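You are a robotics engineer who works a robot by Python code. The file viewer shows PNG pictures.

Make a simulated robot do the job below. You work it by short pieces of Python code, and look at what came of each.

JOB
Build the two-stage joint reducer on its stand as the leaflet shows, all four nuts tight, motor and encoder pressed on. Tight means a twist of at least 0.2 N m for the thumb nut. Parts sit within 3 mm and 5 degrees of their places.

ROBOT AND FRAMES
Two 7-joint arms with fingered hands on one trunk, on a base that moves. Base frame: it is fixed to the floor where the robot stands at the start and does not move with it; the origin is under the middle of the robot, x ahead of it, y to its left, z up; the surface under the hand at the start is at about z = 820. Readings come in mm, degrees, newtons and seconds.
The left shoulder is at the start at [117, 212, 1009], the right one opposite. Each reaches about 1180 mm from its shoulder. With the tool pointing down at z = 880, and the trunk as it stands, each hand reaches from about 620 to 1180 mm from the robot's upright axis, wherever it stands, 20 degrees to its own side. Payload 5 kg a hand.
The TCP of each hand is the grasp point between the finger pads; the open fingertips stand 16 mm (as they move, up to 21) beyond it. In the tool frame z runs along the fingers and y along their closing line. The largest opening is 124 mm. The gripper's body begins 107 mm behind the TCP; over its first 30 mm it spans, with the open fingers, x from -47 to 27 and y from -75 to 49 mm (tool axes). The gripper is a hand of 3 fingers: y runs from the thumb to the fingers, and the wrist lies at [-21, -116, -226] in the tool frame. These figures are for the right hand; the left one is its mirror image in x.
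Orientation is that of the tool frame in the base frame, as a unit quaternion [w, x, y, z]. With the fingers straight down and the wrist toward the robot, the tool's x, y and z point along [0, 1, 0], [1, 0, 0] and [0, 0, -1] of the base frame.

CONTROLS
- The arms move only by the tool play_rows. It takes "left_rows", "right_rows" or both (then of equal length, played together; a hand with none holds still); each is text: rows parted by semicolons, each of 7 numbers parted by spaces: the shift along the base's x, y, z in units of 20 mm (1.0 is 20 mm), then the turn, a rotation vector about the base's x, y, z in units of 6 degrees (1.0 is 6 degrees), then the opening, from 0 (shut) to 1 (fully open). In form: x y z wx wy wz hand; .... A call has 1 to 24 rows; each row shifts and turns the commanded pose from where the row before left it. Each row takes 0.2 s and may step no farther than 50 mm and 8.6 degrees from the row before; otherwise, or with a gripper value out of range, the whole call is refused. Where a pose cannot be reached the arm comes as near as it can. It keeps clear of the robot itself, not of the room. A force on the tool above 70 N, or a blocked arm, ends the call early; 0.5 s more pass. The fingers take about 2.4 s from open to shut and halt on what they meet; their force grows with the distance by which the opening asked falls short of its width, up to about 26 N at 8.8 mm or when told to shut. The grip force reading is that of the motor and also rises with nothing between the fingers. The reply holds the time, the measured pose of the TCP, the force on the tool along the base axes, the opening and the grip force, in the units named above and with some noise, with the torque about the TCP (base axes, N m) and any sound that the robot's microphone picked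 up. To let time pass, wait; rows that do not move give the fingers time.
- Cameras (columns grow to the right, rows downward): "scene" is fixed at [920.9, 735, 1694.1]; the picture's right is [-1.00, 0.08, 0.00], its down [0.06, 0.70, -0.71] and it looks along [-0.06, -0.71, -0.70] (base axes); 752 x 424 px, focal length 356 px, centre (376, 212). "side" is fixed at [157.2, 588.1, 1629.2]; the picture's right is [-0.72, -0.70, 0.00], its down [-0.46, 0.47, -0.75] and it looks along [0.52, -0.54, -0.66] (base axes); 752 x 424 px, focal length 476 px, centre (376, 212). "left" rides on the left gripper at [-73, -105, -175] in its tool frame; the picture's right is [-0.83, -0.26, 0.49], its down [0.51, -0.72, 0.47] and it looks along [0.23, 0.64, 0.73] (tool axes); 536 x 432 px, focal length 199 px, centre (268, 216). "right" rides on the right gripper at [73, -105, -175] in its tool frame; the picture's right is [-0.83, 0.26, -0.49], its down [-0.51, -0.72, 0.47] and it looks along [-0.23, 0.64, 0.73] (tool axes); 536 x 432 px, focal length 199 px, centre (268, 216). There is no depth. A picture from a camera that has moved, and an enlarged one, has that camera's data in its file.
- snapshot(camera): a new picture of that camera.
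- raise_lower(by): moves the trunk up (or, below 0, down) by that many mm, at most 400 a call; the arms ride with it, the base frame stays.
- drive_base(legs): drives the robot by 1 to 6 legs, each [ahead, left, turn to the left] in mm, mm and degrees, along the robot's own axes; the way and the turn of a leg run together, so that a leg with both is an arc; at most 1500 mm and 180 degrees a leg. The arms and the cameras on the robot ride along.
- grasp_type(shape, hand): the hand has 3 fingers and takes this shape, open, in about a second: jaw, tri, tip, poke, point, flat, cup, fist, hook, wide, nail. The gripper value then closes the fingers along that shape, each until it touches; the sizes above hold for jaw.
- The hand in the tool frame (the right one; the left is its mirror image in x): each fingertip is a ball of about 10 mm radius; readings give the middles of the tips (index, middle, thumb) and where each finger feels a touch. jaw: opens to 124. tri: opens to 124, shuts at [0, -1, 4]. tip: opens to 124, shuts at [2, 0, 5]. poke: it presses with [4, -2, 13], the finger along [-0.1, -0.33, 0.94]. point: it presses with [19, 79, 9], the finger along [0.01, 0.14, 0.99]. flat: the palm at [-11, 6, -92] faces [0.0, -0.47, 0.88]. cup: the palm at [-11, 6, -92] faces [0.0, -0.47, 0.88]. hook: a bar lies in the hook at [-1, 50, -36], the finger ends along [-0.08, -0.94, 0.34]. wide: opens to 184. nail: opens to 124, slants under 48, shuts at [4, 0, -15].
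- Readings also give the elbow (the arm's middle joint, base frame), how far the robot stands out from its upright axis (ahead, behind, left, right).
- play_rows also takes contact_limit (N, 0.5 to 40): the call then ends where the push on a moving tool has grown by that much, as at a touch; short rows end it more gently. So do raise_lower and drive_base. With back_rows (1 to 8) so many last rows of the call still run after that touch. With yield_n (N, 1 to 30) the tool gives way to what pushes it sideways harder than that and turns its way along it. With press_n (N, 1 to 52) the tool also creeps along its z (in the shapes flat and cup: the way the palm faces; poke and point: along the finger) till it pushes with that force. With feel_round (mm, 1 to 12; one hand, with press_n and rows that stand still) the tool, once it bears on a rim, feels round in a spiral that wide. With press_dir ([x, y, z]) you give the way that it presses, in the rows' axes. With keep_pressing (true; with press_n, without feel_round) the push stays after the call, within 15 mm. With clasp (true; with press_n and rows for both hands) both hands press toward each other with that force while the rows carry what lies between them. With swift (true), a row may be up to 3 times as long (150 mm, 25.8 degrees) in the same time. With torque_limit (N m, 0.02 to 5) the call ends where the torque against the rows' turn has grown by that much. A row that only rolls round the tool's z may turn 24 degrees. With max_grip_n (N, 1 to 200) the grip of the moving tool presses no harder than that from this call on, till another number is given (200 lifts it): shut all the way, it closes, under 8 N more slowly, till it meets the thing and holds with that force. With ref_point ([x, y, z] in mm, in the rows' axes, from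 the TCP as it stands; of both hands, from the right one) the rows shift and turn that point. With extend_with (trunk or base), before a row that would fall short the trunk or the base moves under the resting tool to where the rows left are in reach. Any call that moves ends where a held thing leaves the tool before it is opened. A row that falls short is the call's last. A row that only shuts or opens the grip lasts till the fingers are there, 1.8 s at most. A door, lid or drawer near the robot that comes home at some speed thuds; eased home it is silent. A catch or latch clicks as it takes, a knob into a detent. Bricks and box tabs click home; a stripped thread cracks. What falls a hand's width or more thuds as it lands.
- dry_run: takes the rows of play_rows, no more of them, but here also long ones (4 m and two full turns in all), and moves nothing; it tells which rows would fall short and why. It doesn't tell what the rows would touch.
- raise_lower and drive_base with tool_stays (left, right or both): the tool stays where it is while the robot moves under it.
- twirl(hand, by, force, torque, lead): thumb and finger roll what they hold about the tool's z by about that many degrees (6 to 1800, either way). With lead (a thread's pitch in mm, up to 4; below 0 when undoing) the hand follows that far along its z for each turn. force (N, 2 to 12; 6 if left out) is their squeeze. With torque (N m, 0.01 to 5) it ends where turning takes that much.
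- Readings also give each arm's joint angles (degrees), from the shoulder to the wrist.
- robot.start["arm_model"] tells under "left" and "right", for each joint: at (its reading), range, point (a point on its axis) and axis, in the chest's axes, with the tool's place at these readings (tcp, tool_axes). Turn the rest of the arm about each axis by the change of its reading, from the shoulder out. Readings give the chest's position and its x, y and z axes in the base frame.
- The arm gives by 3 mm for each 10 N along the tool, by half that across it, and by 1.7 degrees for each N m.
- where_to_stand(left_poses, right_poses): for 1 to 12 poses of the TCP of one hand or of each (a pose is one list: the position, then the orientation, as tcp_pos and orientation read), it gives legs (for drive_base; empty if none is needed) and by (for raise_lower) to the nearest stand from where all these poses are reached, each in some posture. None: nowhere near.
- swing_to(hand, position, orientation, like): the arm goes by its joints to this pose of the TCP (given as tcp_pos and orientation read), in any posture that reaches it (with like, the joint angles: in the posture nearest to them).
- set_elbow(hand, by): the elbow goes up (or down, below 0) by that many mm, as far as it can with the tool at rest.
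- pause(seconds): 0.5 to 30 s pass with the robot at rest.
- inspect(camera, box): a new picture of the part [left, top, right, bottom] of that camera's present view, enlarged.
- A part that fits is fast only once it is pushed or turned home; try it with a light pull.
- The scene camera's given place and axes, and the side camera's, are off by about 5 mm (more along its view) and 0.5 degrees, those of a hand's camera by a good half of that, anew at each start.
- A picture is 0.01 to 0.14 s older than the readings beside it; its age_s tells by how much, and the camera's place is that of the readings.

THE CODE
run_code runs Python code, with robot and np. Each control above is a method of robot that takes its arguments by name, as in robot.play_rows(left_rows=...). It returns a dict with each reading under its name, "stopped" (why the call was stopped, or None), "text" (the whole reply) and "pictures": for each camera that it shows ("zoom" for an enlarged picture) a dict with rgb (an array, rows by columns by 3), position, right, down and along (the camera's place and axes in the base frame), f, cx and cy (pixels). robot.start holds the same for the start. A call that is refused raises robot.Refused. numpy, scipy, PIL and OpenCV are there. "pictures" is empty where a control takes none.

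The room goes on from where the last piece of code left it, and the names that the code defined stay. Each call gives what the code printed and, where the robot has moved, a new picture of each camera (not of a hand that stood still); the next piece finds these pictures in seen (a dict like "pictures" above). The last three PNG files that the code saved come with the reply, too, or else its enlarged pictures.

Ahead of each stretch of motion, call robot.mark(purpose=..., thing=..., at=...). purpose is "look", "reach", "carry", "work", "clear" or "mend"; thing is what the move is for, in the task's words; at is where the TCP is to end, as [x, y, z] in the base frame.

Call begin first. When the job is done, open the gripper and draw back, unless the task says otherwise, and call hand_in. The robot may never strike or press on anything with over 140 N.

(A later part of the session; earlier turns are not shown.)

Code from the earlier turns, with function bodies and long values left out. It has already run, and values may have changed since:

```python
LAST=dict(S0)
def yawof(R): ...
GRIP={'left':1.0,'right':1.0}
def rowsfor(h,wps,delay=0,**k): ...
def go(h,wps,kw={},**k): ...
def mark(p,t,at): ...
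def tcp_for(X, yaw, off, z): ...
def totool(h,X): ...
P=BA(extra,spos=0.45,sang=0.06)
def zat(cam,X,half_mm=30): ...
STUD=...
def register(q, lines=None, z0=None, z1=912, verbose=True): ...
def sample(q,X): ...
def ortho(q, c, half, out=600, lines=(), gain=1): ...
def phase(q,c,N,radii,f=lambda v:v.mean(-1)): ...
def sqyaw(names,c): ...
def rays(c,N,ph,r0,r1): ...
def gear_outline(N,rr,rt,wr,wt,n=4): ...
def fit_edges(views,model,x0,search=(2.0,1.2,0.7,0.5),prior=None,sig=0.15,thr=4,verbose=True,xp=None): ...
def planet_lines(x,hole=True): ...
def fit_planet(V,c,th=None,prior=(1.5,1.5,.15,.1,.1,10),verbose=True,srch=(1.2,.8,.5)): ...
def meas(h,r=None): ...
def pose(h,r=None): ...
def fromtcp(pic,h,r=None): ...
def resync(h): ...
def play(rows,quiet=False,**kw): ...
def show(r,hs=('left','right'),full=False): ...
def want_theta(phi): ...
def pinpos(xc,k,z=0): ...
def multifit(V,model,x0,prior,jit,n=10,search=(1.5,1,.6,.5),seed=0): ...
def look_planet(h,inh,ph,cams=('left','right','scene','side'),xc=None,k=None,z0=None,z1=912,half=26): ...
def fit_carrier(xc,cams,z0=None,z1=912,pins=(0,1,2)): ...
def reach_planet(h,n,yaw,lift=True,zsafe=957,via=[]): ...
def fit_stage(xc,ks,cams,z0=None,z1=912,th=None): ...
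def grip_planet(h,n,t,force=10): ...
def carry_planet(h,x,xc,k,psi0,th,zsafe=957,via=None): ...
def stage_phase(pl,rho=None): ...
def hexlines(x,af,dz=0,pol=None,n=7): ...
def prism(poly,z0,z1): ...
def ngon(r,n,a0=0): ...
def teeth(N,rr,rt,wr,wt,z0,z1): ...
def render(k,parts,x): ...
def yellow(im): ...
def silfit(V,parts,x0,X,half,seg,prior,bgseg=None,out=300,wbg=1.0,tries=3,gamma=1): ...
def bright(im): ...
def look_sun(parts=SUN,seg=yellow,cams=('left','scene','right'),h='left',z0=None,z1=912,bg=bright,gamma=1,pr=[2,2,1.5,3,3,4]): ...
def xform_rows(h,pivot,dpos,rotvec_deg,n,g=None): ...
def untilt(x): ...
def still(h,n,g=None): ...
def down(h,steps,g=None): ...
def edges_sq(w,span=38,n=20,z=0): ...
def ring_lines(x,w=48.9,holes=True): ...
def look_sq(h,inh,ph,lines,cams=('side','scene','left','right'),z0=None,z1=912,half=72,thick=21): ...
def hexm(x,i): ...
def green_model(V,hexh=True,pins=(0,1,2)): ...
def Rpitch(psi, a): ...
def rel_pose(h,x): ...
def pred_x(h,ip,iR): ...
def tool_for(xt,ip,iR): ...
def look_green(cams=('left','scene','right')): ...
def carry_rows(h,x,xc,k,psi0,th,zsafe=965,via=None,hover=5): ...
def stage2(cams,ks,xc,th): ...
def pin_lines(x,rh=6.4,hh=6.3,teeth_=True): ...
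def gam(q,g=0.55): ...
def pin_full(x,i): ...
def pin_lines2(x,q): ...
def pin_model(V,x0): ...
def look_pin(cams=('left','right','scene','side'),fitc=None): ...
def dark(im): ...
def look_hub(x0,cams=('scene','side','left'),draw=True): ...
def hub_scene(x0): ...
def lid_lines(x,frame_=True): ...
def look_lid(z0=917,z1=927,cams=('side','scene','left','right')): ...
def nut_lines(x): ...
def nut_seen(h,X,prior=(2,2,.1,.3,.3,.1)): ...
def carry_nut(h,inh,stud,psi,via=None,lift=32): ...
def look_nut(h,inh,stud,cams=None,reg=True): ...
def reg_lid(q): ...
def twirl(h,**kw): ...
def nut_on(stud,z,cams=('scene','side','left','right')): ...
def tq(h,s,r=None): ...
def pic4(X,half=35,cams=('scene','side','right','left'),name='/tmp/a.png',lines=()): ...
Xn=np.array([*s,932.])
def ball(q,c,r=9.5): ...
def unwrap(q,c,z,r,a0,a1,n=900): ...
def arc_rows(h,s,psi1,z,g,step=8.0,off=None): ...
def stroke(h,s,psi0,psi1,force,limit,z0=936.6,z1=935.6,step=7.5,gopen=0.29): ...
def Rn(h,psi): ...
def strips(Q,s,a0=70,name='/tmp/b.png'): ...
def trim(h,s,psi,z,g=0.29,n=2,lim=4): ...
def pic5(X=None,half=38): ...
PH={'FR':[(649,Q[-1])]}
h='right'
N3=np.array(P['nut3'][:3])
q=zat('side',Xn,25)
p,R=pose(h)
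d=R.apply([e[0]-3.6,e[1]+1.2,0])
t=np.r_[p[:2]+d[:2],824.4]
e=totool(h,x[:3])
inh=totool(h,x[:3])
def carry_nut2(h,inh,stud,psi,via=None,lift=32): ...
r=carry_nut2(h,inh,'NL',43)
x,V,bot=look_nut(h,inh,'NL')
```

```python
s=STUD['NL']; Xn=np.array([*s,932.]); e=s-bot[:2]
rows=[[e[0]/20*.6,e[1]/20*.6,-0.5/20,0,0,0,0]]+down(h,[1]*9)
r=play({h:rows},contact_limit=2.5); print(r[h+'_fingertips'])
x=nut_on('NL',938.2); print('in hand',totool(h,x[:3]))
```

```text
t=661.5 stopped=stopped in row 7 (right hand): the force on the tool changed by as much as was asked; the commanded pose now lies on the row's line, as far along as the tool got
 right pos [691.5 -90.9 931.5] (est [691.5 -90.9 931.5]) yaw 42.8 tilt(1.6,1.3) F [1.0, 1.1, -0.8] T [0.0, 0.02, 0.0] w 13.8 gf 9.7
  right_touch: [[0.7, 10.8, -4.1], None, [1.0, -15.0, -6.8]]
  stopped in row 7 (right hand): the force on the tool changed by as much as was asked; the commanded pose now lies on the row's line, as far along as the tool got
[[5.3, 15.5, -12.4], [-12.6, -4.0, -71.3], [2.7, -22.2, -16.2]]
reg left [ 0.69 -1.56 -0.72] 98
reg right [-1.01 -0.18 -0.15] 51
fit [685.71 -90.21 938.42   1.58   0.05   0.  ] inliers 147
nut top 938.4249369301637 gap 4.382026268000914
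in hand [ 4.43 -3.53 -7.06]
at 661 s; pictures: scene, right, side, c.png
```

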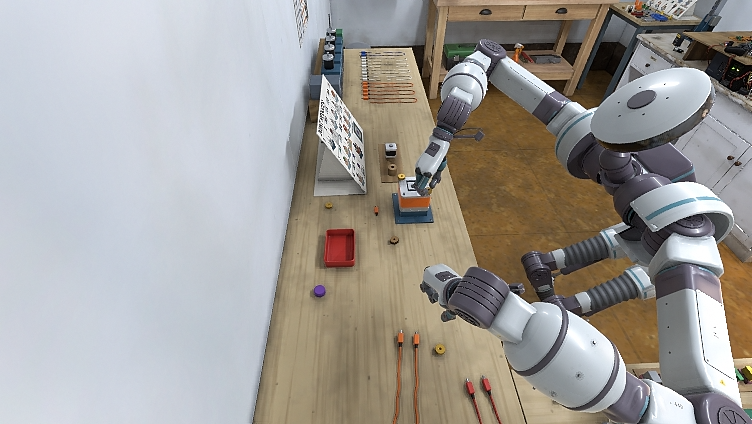

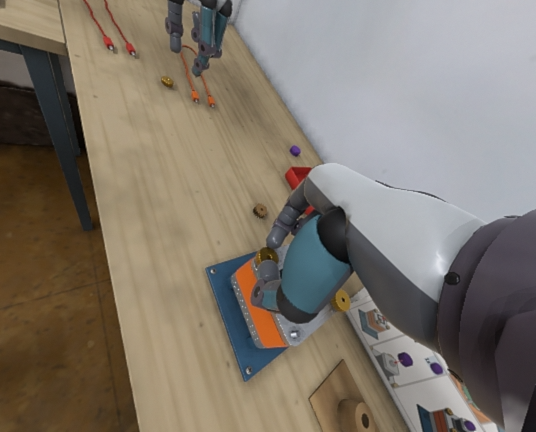

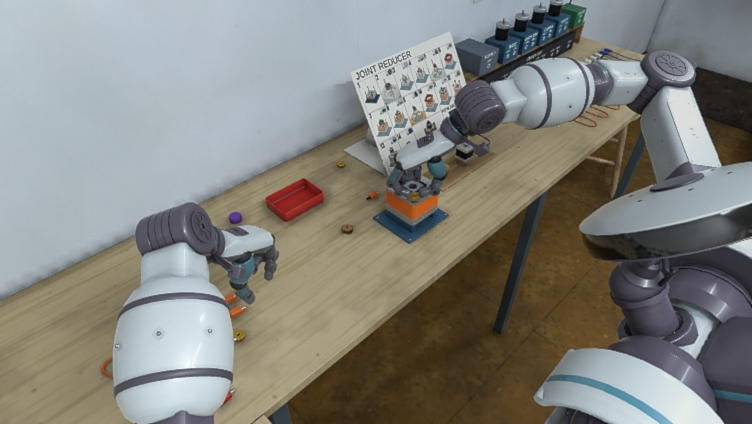

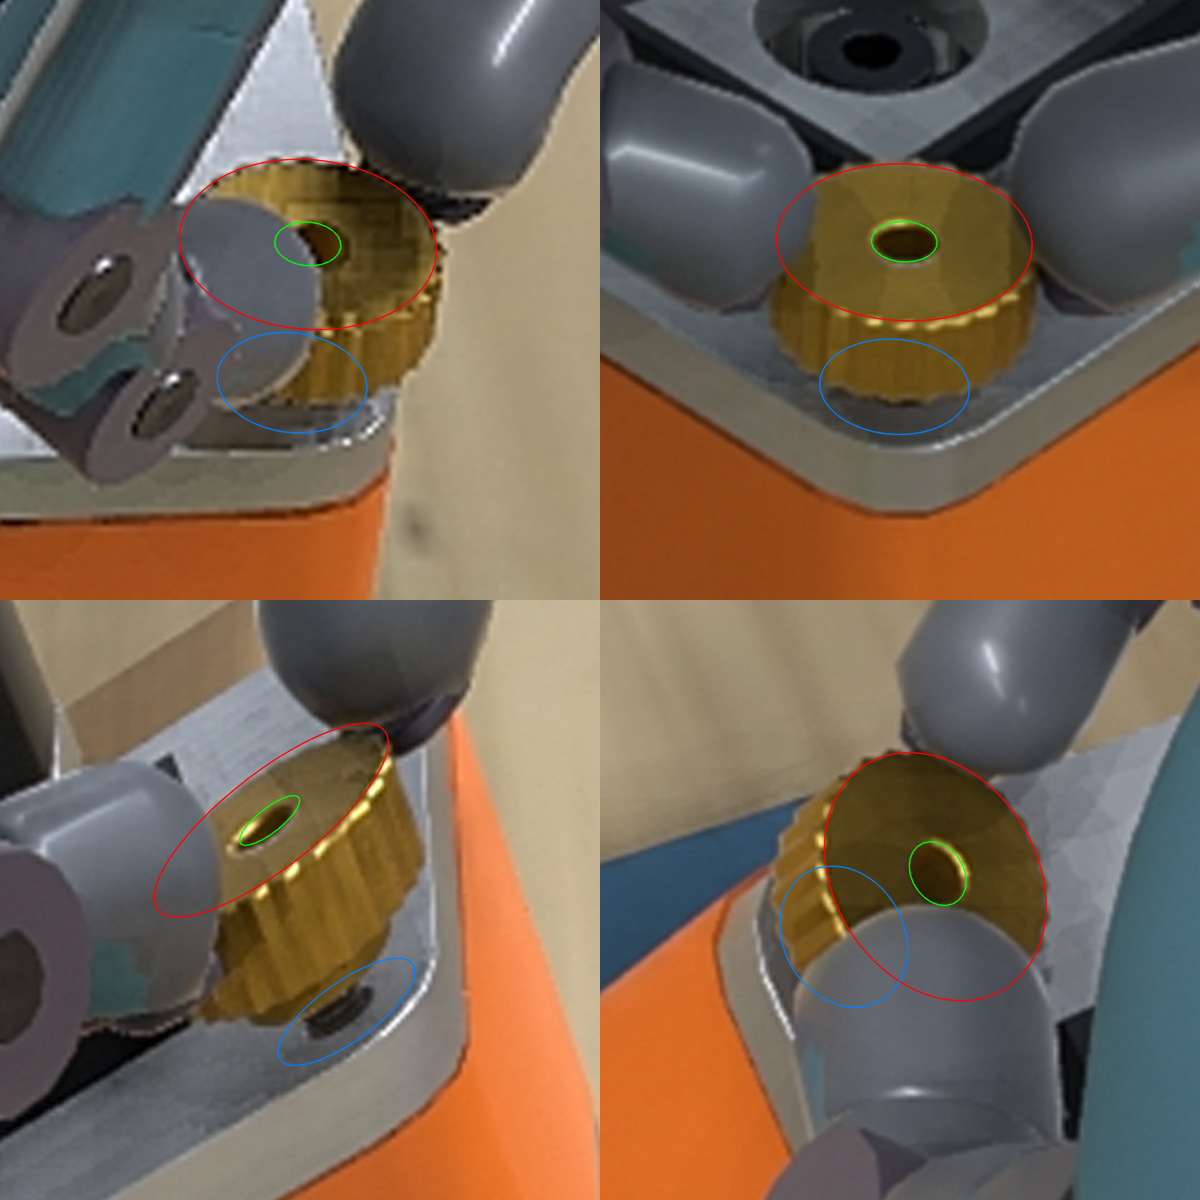

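```python
mark('work','thumb nut',pose(h)[0]-[0,0,4])
r=twirl(h,by=360,force=5,lead=1.5)
x=nut_on('NL',937.0); print('in hand',totool(h,x[:3]))
```

```text
t=683.9 stopped=None
 right pos [689.  -90.7 931.2] (est [689.  -90.7 931.2]) yaw 42.8 tilt(1.6,1.3) F [0.1, -0.3, 0.1] T [-0.02, 0.01, -0.01] w 21.7 gf 0.1
  fingers rolled: 358.0
  strokes: 11
[[11.1, 19.6, -12.4], [-12.7, -4.1, -62.0], [-2.7, -23.2, -16.4]]
reg left [ 0.33 -0.45 -0.24] 87
reg right [ 0.49 -0.38 -1.05] 51
fit [685.11 -90.28 936.49  -2.31   0.99  -0.  ] inliers 152
nut top 936.4886248623504 gap 2.4457142001876946
in hand [ 2.94 -2.38 -5.38]
at 684 s; pictures: scene, right, side, c.png
```

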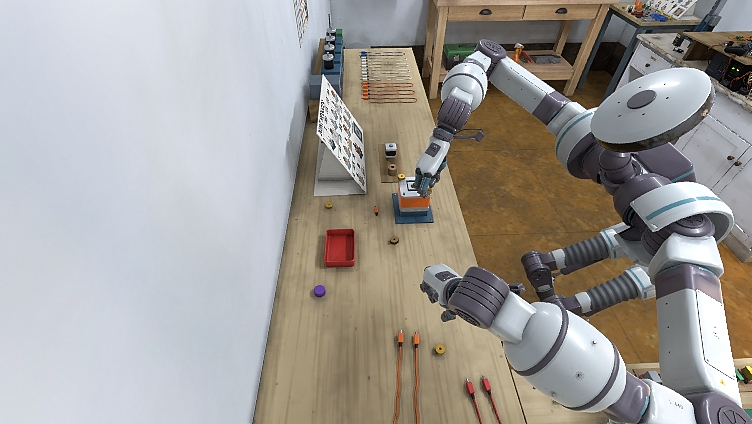

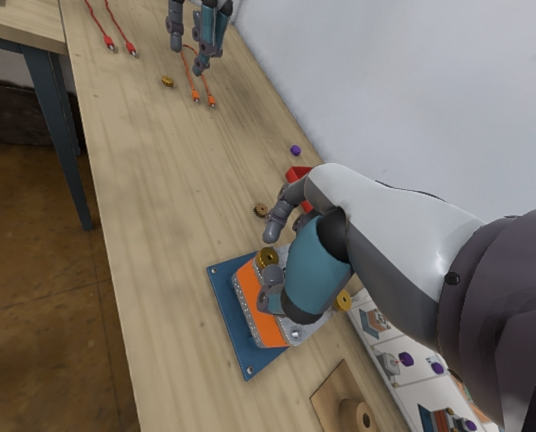

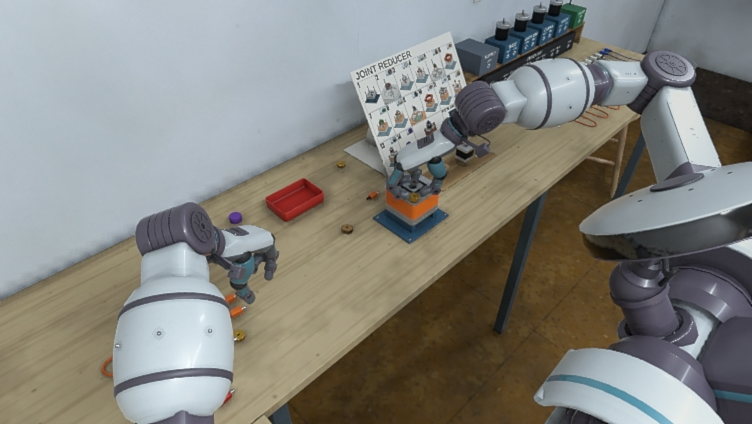

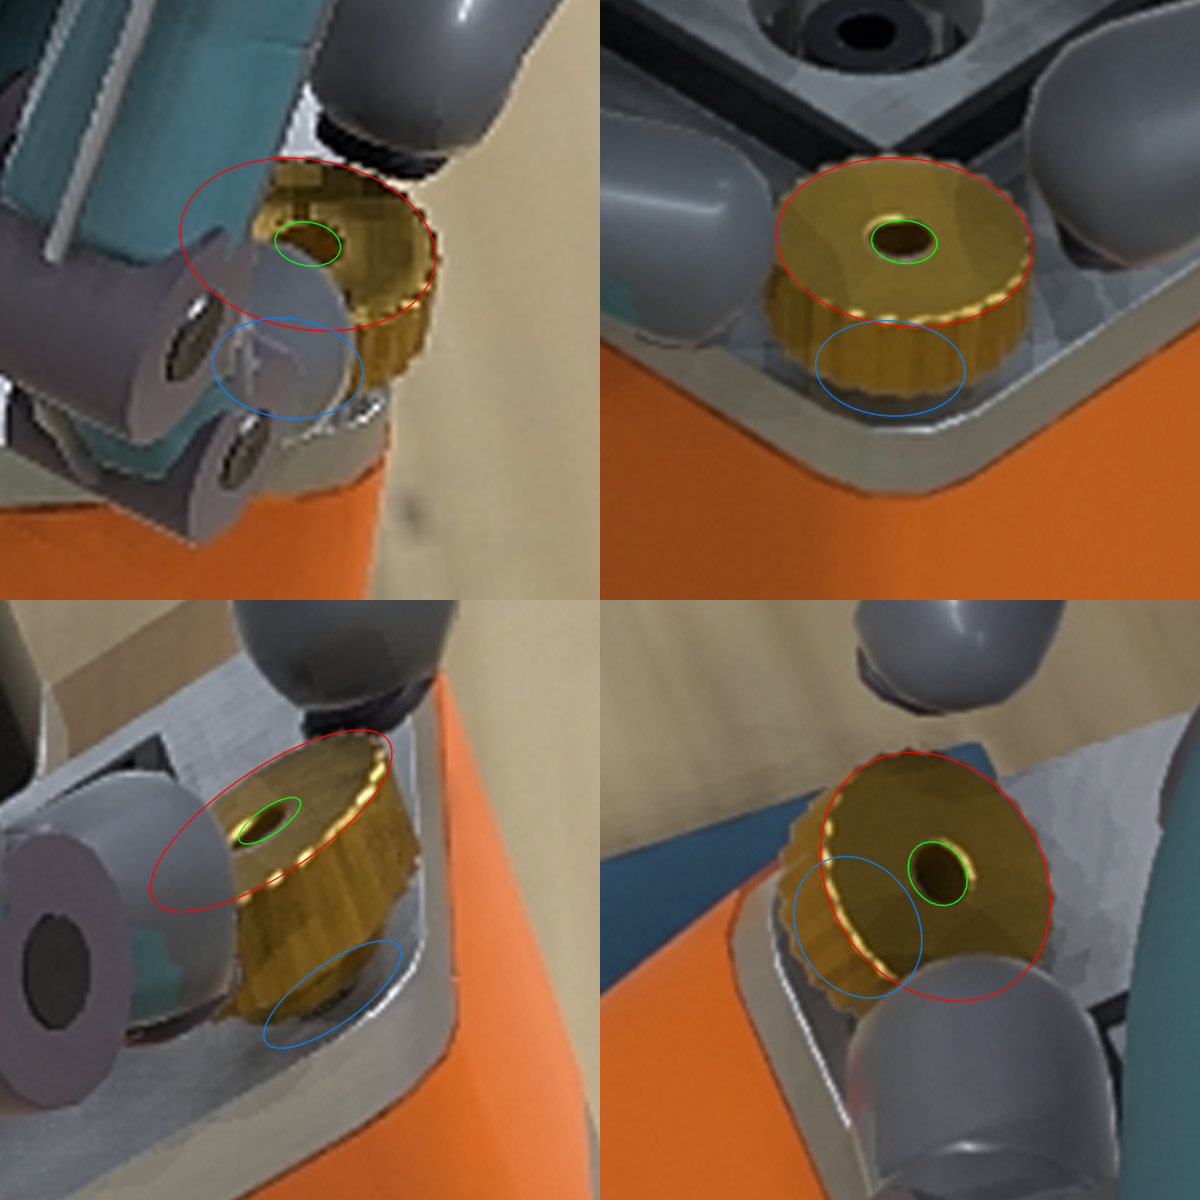

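```python
p,R=pose(h); d=R.apply([-0.8,0,0])
r=play({h:[[d[0]/20,d[1]/20,-3.2/20,0,0,0,GRIP[h]]]},contact_limit=4); print(r[h+'_fingertips'])
r=twirl(h,by=430,force=5,lead=1.8)
x=nut_on('NL',934.5); print('in hand',totool(h,x[:3]))
```

```text
t=684.4 stopped=None
 right pos [688.9 -91.1 928.1] (est [689.32 -91.22 928.03]) yaw 42.8 tilt(1.6,1.3) F [-0.6, -0.9, 0.2] T [-0.02, 0.0, 0.0] w 23.7 gf 0.0
  right_touch: [None, None, [2.6, -14.3, -9.9]]
[[4.1, 20.7, -13.7], [-12.8, -4.8, -57.1], [3.1, -22.4, -15.4]]
t=713.0 stopped=None
 right pos [689.5 -92.1 924.5] (est [689.5 -92.1 924.5]) yaw 42.8 tilt(1.6,1.3) F [-0.7, -0.4, 0.6] T [0.01, 0.01, -0.03] w 24.3 gf 0.0
  right_mean force: [0.49, 1.78, 1.12]
  fingers rolled: 430.0
  strokes: 13
[[11.3, 21.1, -13.9], [-12.9, -3.3, -60.2], [-4.9, -22.9, -16.8]]
reg left [0.02 0.65 0.17] 75
reg right [-0.53 -0.03 -0.31] 44
fit [685.81 -90.34 934.85   0.9   -0.35   0.  ] inliers 180
nut top 934.8547019615772 gap 0.8117912994144945
in hand [  3.78  -1.14 -10.41]
at 713 s; pictures: scene, right, side, c.png
```

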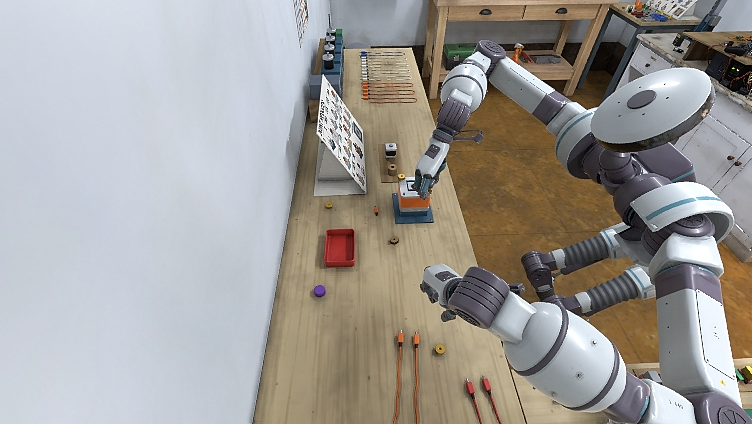

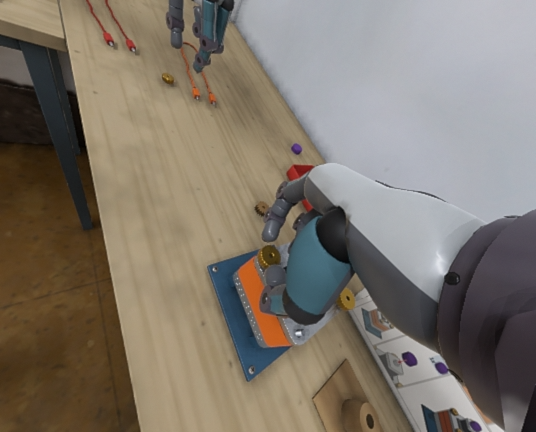

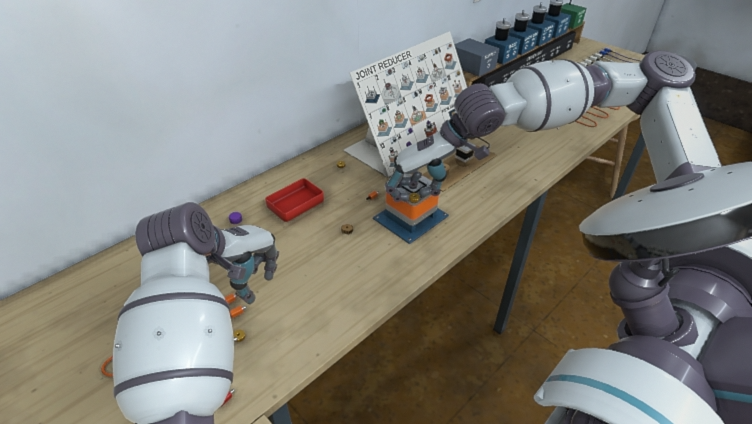

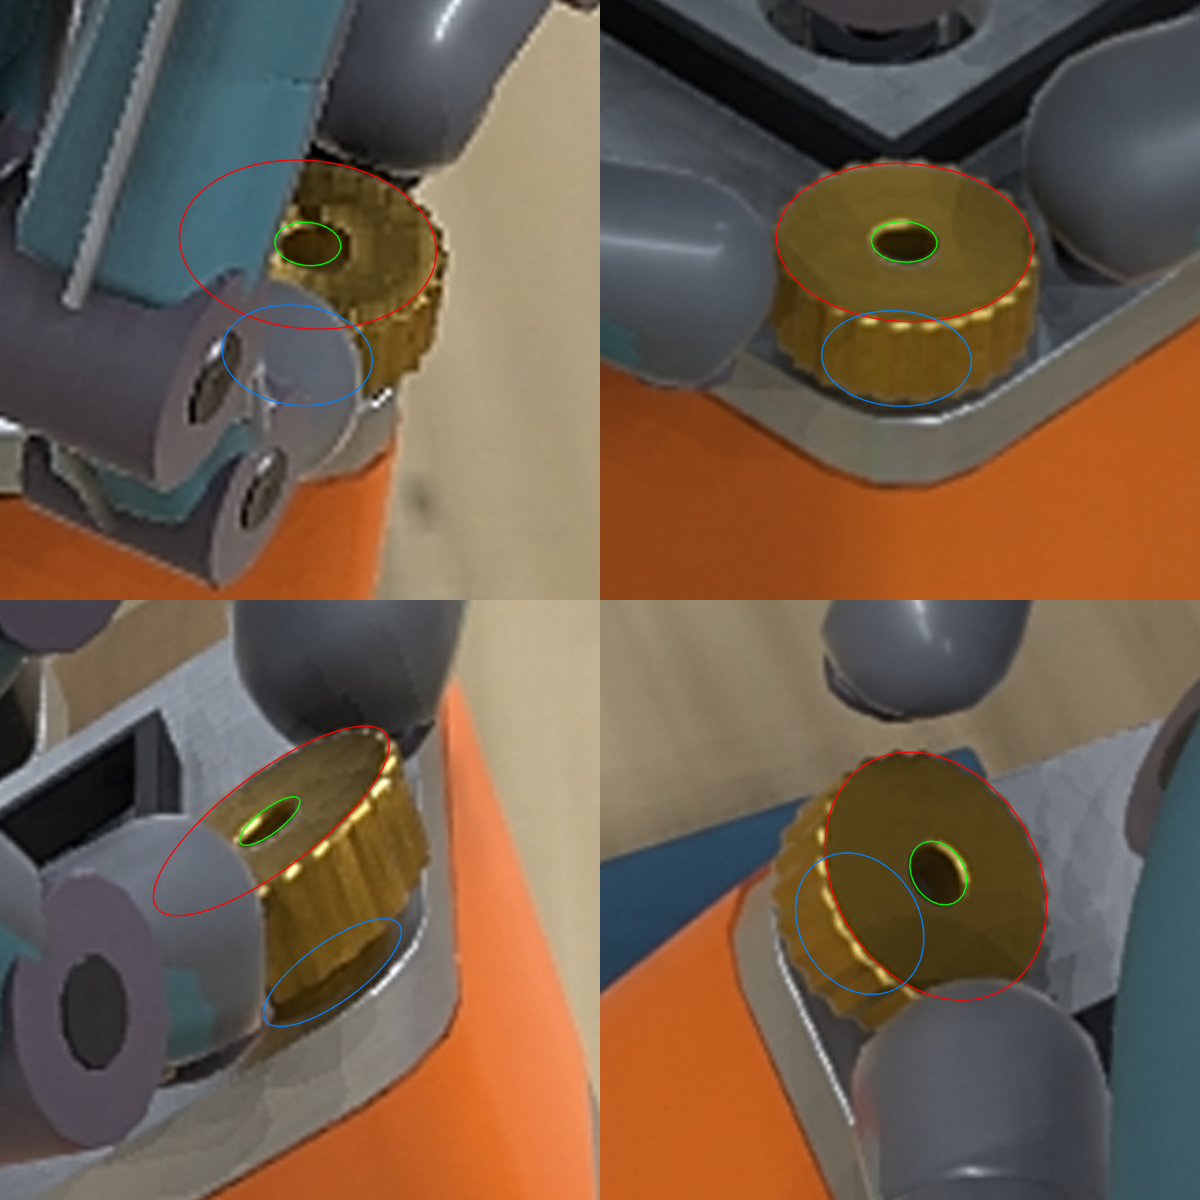

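```python
OFFN={'right':(3.9,-1.7),'left':(-3.9,-1.7)}
def wind_back(h,s,psi0,z,g=0.26,opening_first=True):
    rows=(still(h,1,g) if opening_first else [])
    if rows: play({h:rows},quiet=True)
    r=play({h:arc_rows(h,s,psi0,z,g,step=8.4)},contact_limit=5)
    return r
def tighten(h,s,psi1,z,force=24,limit=0.3):
    r=play({h:still(h,1,0.0)+still(h,2,0.0)},max_grip_n=force); print(r[h+'_fingertips'],'tq %.3f'%tq(h,s))
    if np.linalg.norm(r[h+'_ft_force'])>9: print('side load'); return r
    p,R=pose(h); a=psi1-yawof(R); n=int(np.ceil(abs(a)/7.5))
    r=play({h:xform_rows(h,[*s,p[2]],[0,0,z-p[2]],[0,0,a],n)},torque_limit=limit,contact_limit=22); print(r[h+'_fingertips'],'tq %.3f'%tq(h,s))
    return r
r=wind_back(h,s,86,926.0,opening_first=False)
x=nut_seen(h,np.array([*s,934.6])); e=totool(h,x[:3])
if not r['stopped'] and abs(e[0]-3.9)<2 and abs(e[1]+1.7)<2.5:
    r=tighten(h,s,2,925.4)
pic5()
```

```text
t=714.7 stopped=None
 right pos [692.9 -87.8 927. ] (est [690.66 -88.3  926.35]) yaw 86.4 tilt(0.2,2.3) F [-0.8, 0.4, -0.2] T [0.0, -0.05, -0.01] w 30.7 gf 0.0
fit [686.36 -89.29 934.62  -0.14  -0.19  -0.  ] inliers 63
seen [ 4.22 -0.96 -8.31] BA [ 5.09 -1.72 -8.32] [[4.5, 25.6, -14.0], [-12.7, -4.4, -56.6], [2.6, -27.0, -15.7]]
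t=716.5 stopped=None
 right pos [691.9 -86.8 929.4] (est [691.09 -87.78 927.42]) yaw 86.2 tilt(0.1,2.3) F [1.0, 0.5, 1.6] T [-0.02, 0.05, 0.0] w 14.1 gf 11.7
  right_mean force: [0.7, 0.87, 1.01]
  right_touch: [[2.5, 9.0, -5.9], None, [4.2, -15.1, -5.9]]
[[5.0, 15.0, -14.1], [-12.8, -3.5, -62.6], [2.4, -22.1, -16.2]] tq 0.000
t=719.4 stopped=None
 right pos [689.5 -95.7 927.6] (est [688.67 -95.5  926.17]) yaw 1.9 tilt(2.4,0.2) F [6.0, 0.0, 5.7] T [0.04, -0.03, -0.02] w 12.9 gf 23.7
  right_touch: [[2.7, 8.9, -5.7], None, [4.7, -15.5, -5.9]]
[[4.9, 15.9, -12.9], [-12.5, -3.0, -70.5], [1.5, -22.3, -15.4]] tq 0.014
at 719 s; pictures: scene, right, side, c.png, a.png
```

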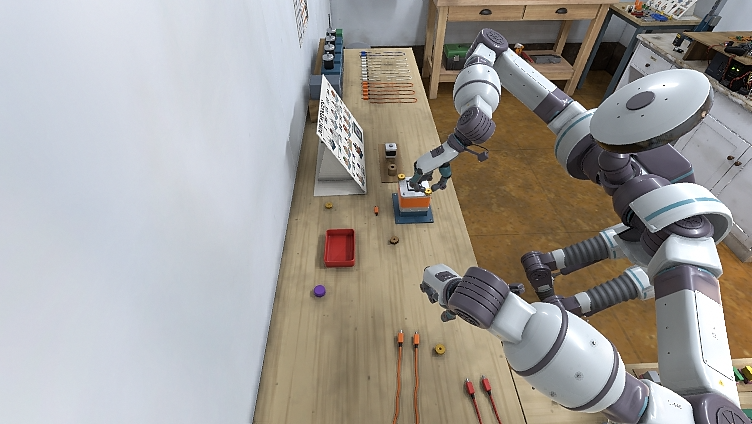

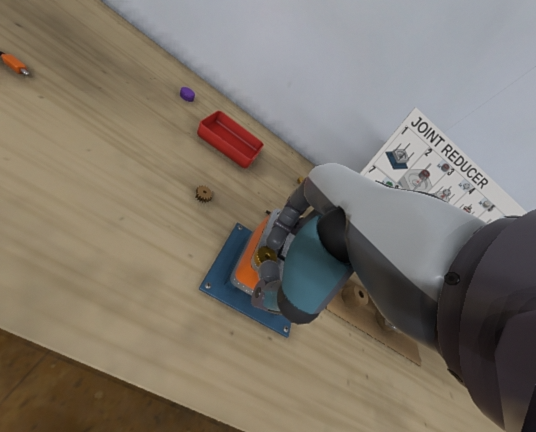

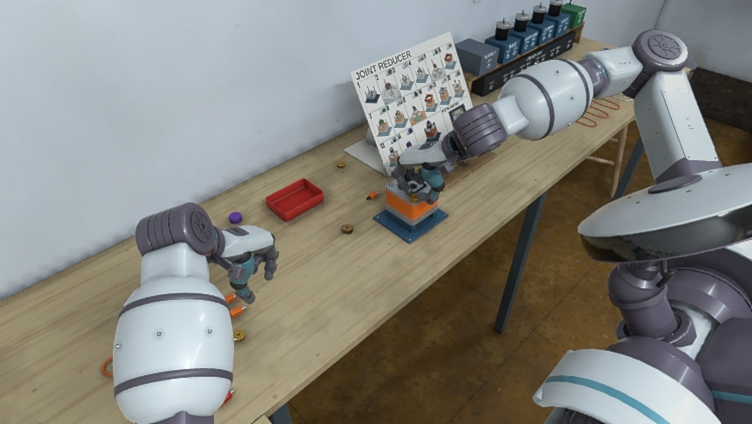

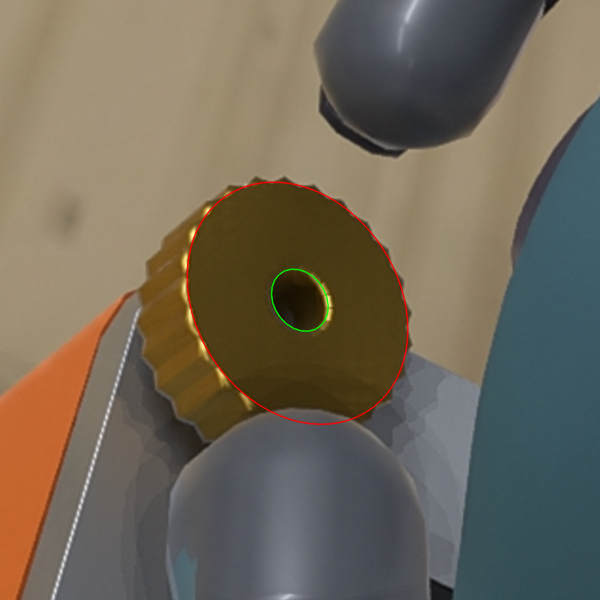

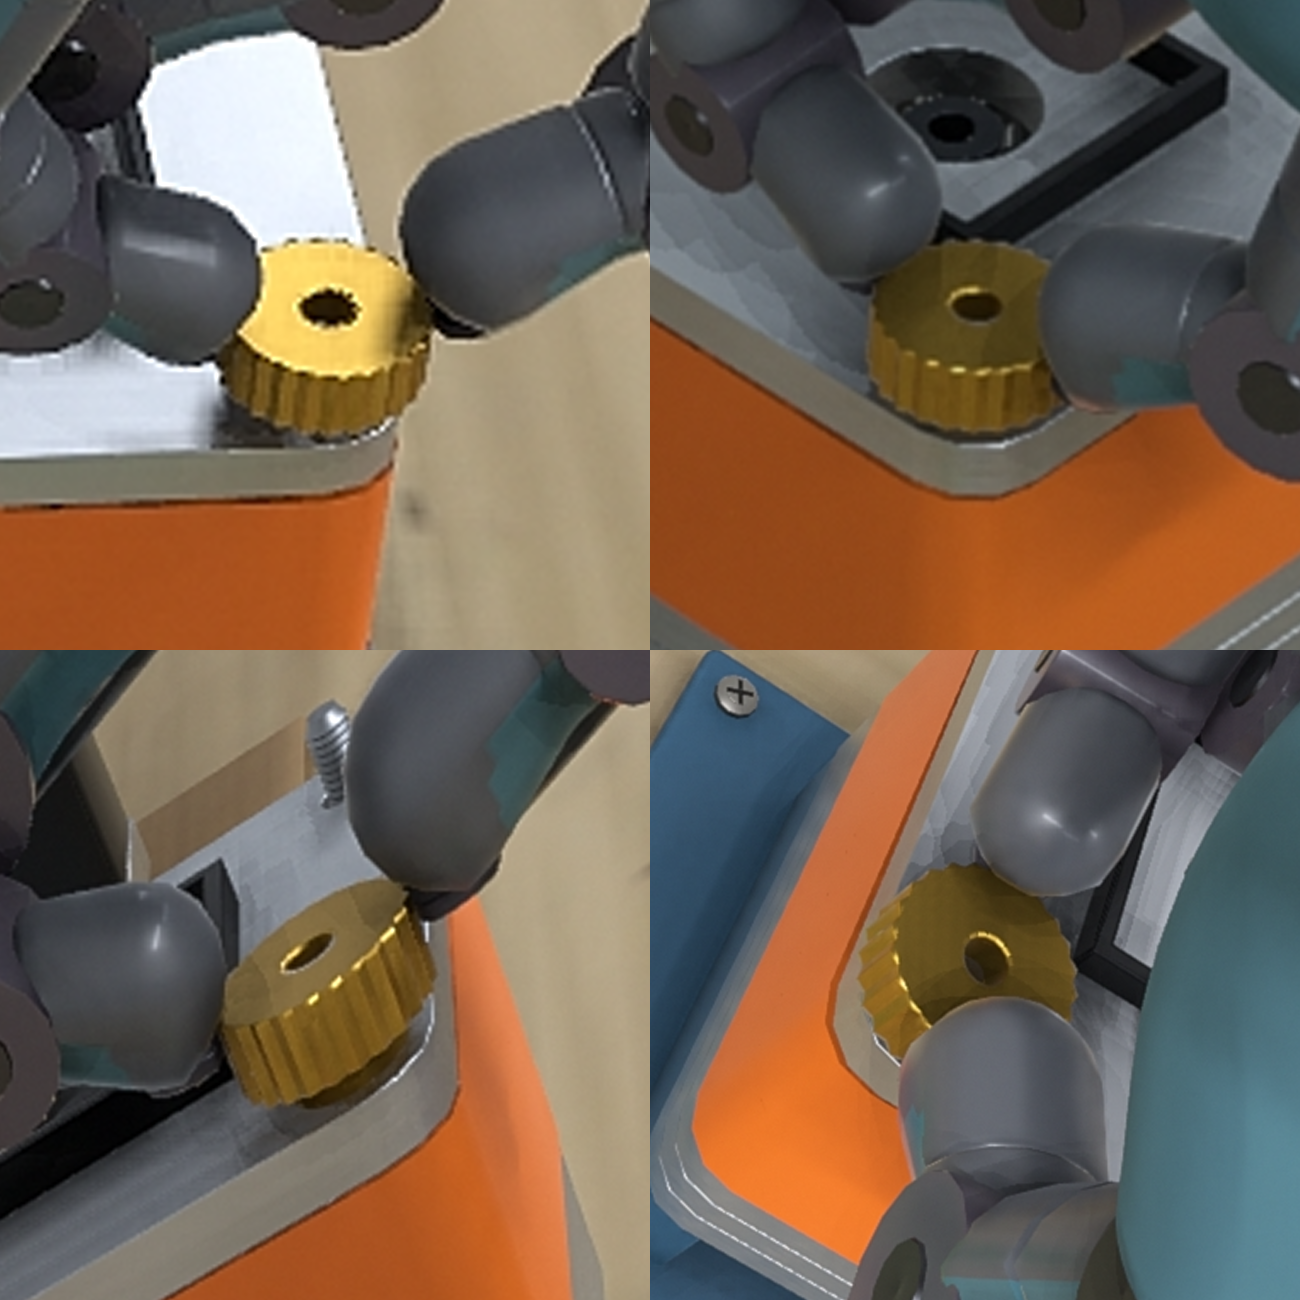

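```python
OFFN={'right':(3.8,-2.8),'left':(-3.8,-2.8)}
def stroke2(h,s,psi0,psi1,z=925.7):
    r=wind_back(h,s,psi0,z)
    x=nut_seen(h,np.array([*s,934.3])); e=totool(h,x[:3]); o=OFFN[h]
    if r['stopped']: return r
    if abs(e[0]-o[0])>1.5 or abs(e[1]-o[1])>2:
        p,R=pose(h); d=R.apply([e[0]-o[0],e[1]-o[1],0]); play({h:[[d[0]/20,d[1]/20,0,0,0,0,GRIP[h]]]},contact_limit=4)
    return tighten(h,s,psi1,z-0.2)
r=stroke2(h,s,86,2)
pic5(); x=nut_on('NL',934.2)
```

```text
t=724.0 stopped=None
 right pos [687.9 -88.5 923.5] (est [688.89 -87.83 924.93]) yaw 86.2 tilt(0.3,1.7) F [-0.8, 0.8, 0.9] T [-0.02, -0.03, -0.02] w 33.5 gf 0.0
fit [686.02 -90.47 934.31  -0.01  -0.13   0.  ] inliers 67
seen [ 2.67 -2.52 -9.47] BA [ 3.28 -2.09 -9.45] [[4.1, 26.5, -14.2], [-13.0, -4.7, -56.7], [1.4, -27.0, -16.7]]
t=726.0 stopped=None
 right pos [687.5 -87.6 924. ] (est [688.41 -87.75 924.6 ]) yaw 86.1 tilt(0.3,1.5) F [-0.8, -0.8, 4.7] T [-0.07, 0.01, -0.05] w 14.2 gf 23.8
  right_mean force: [0.24, 0.06, 1.37]
  right_touch: [[-0.2, 9.7, -6.9], None, [-1.0, -15.3, -6.6]]
[[4.9, 16.4, -12.1], [-12.7, -4.2, -69.4], [3.2, -23.1, -16.2]] tq -0.050
t=729.0 stopped=None
 right pos [688.8 -91.7 924.7] (est [688.27 -92.36 925.22]) yaw 1.8 tilt(1.8,0.2) F [5.7, 6.1, 0.9] T [-0.03, 0.07, 0.0] w 13.5 gf 24.1
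  right_touch: [[0.5, 8.7, -6.2], None, [-0.8, -15.3, -7.2]]
[[5.6, 15.9, -13.2], [-11.8, -2.0, -70.5], [3.4, -22.2, -15.8]] tq 0.030
reg left [-0.52  1.83  0.49] 84
reg right [ 1.26 -0.76 -0.28] 31
fit [685.83 -90.31 934.23  -2.02   0.88  -0.  ] inliers 171
nut top 934.2273665707285 gap 0.1844559085657238
at 730 s; pictures: scene, right, side, a.png, c.png
```

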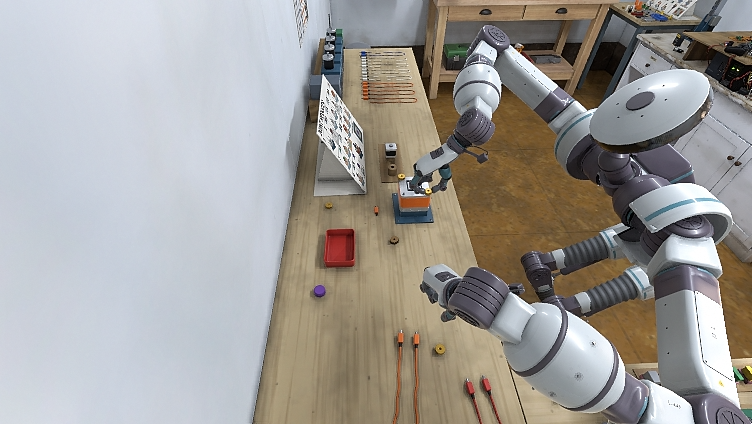

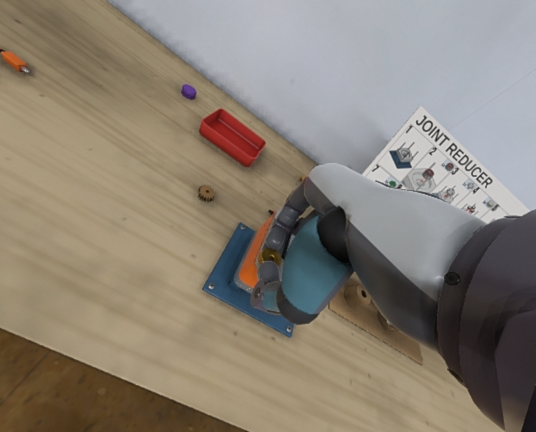

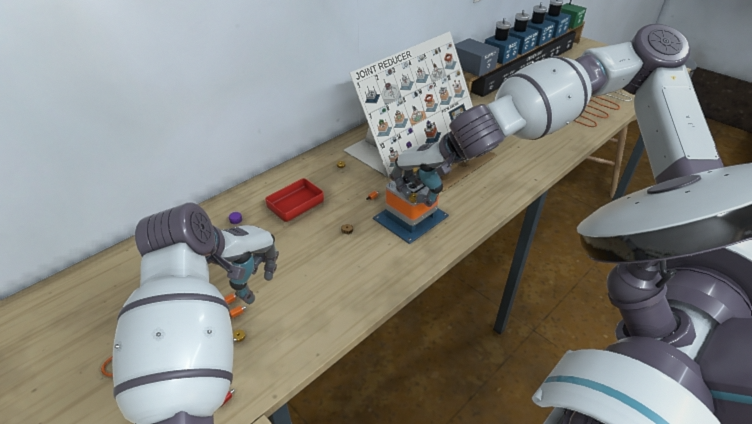

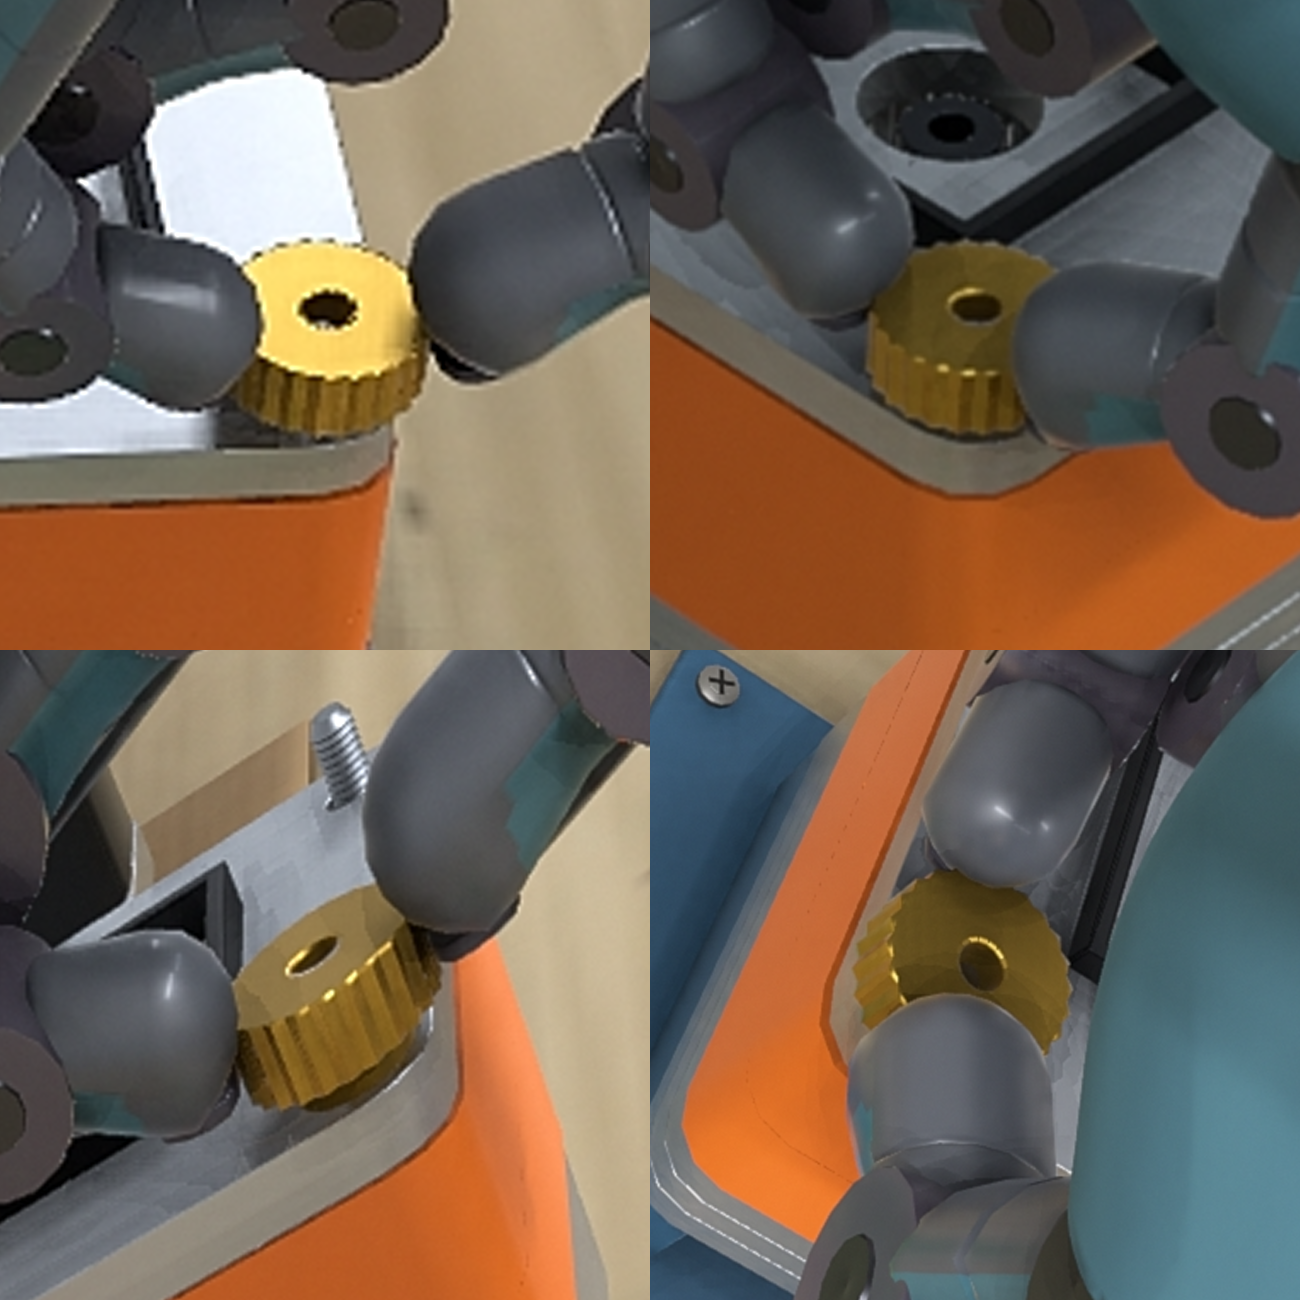

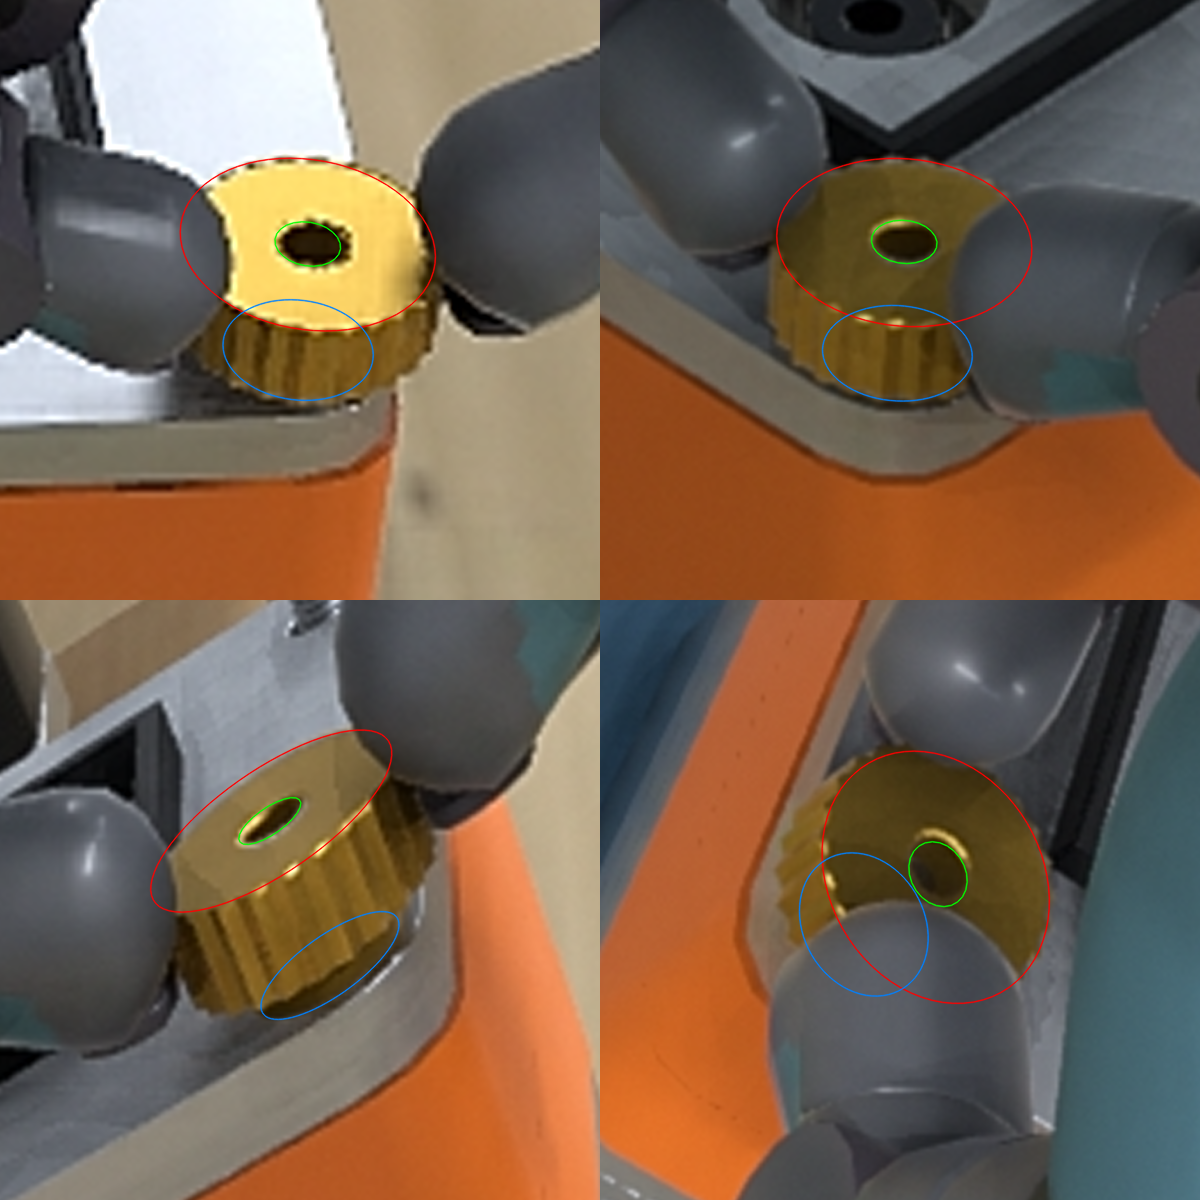

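```python
r=stroke2(h,s,80,8,z=926.2)
pic5()
```

```text
t=735.0 stopped=None
 right pos [692.2 -87.  925.2] (est [690.55 -87.59 925.85]) yaw 80.0 tilt(0.4,2.3) F [-0.6, -0.1, 0.9] T [-0.03, -0.01, -0.04] w 31.5 gf 0.1
fit [686.56 -89.88 934.3    0.    -0.04  -0.  ] inliers 66
seen [ 3.54 -2.64 -8.56] BA [ 4.62 -2.94 -8.57] [[3.8, 26.2, -15.1], [-12.2, -4.0, -56.4], [2.8, -27.1, -16.0]]
t=736.7 stopped=None
 right pos [691.5 -88.5 925. ] (est [690.89 -87.91 925.55]) yaw 80.2 tilt(0.3,2.2) F [1.4, 0.9, 2.2] T [-0.01, 0.02, 0.03] w 16.0 gf 4.6
  right_mean force: [0.01, 0.11, 1.08]
  right_touch: [[5.1, 9.7, -8.5], None, [5.8, -15.2, -9.2]]
[[4.7, 16.3, -14.3], [-12.2, -3.8, -61.0], [3.2, -22.0, -17.0]] tq 0.033
t=739.4 stopped=None
 right pos [689.4 -93.7 926.2] (est [689.21 -94.25 926.07]) yaw 8.0 tilt(1.9,0.2) F [6.0, 3.6, 2.3] T [0.0, 0.02, 0.03] w 15.8 gf 15.6
  right_touch: [[4.3, 10.4, -6.8], None, [4.3, -15.3, -6.8]]
[[4.7, 16.3, -14.3], [-11.6, -4.2, -66.3], [1.9, -21.1, -17.3]] tq 0.066
at 739 s; pictures: scene, right, side, c.png, a.png
```

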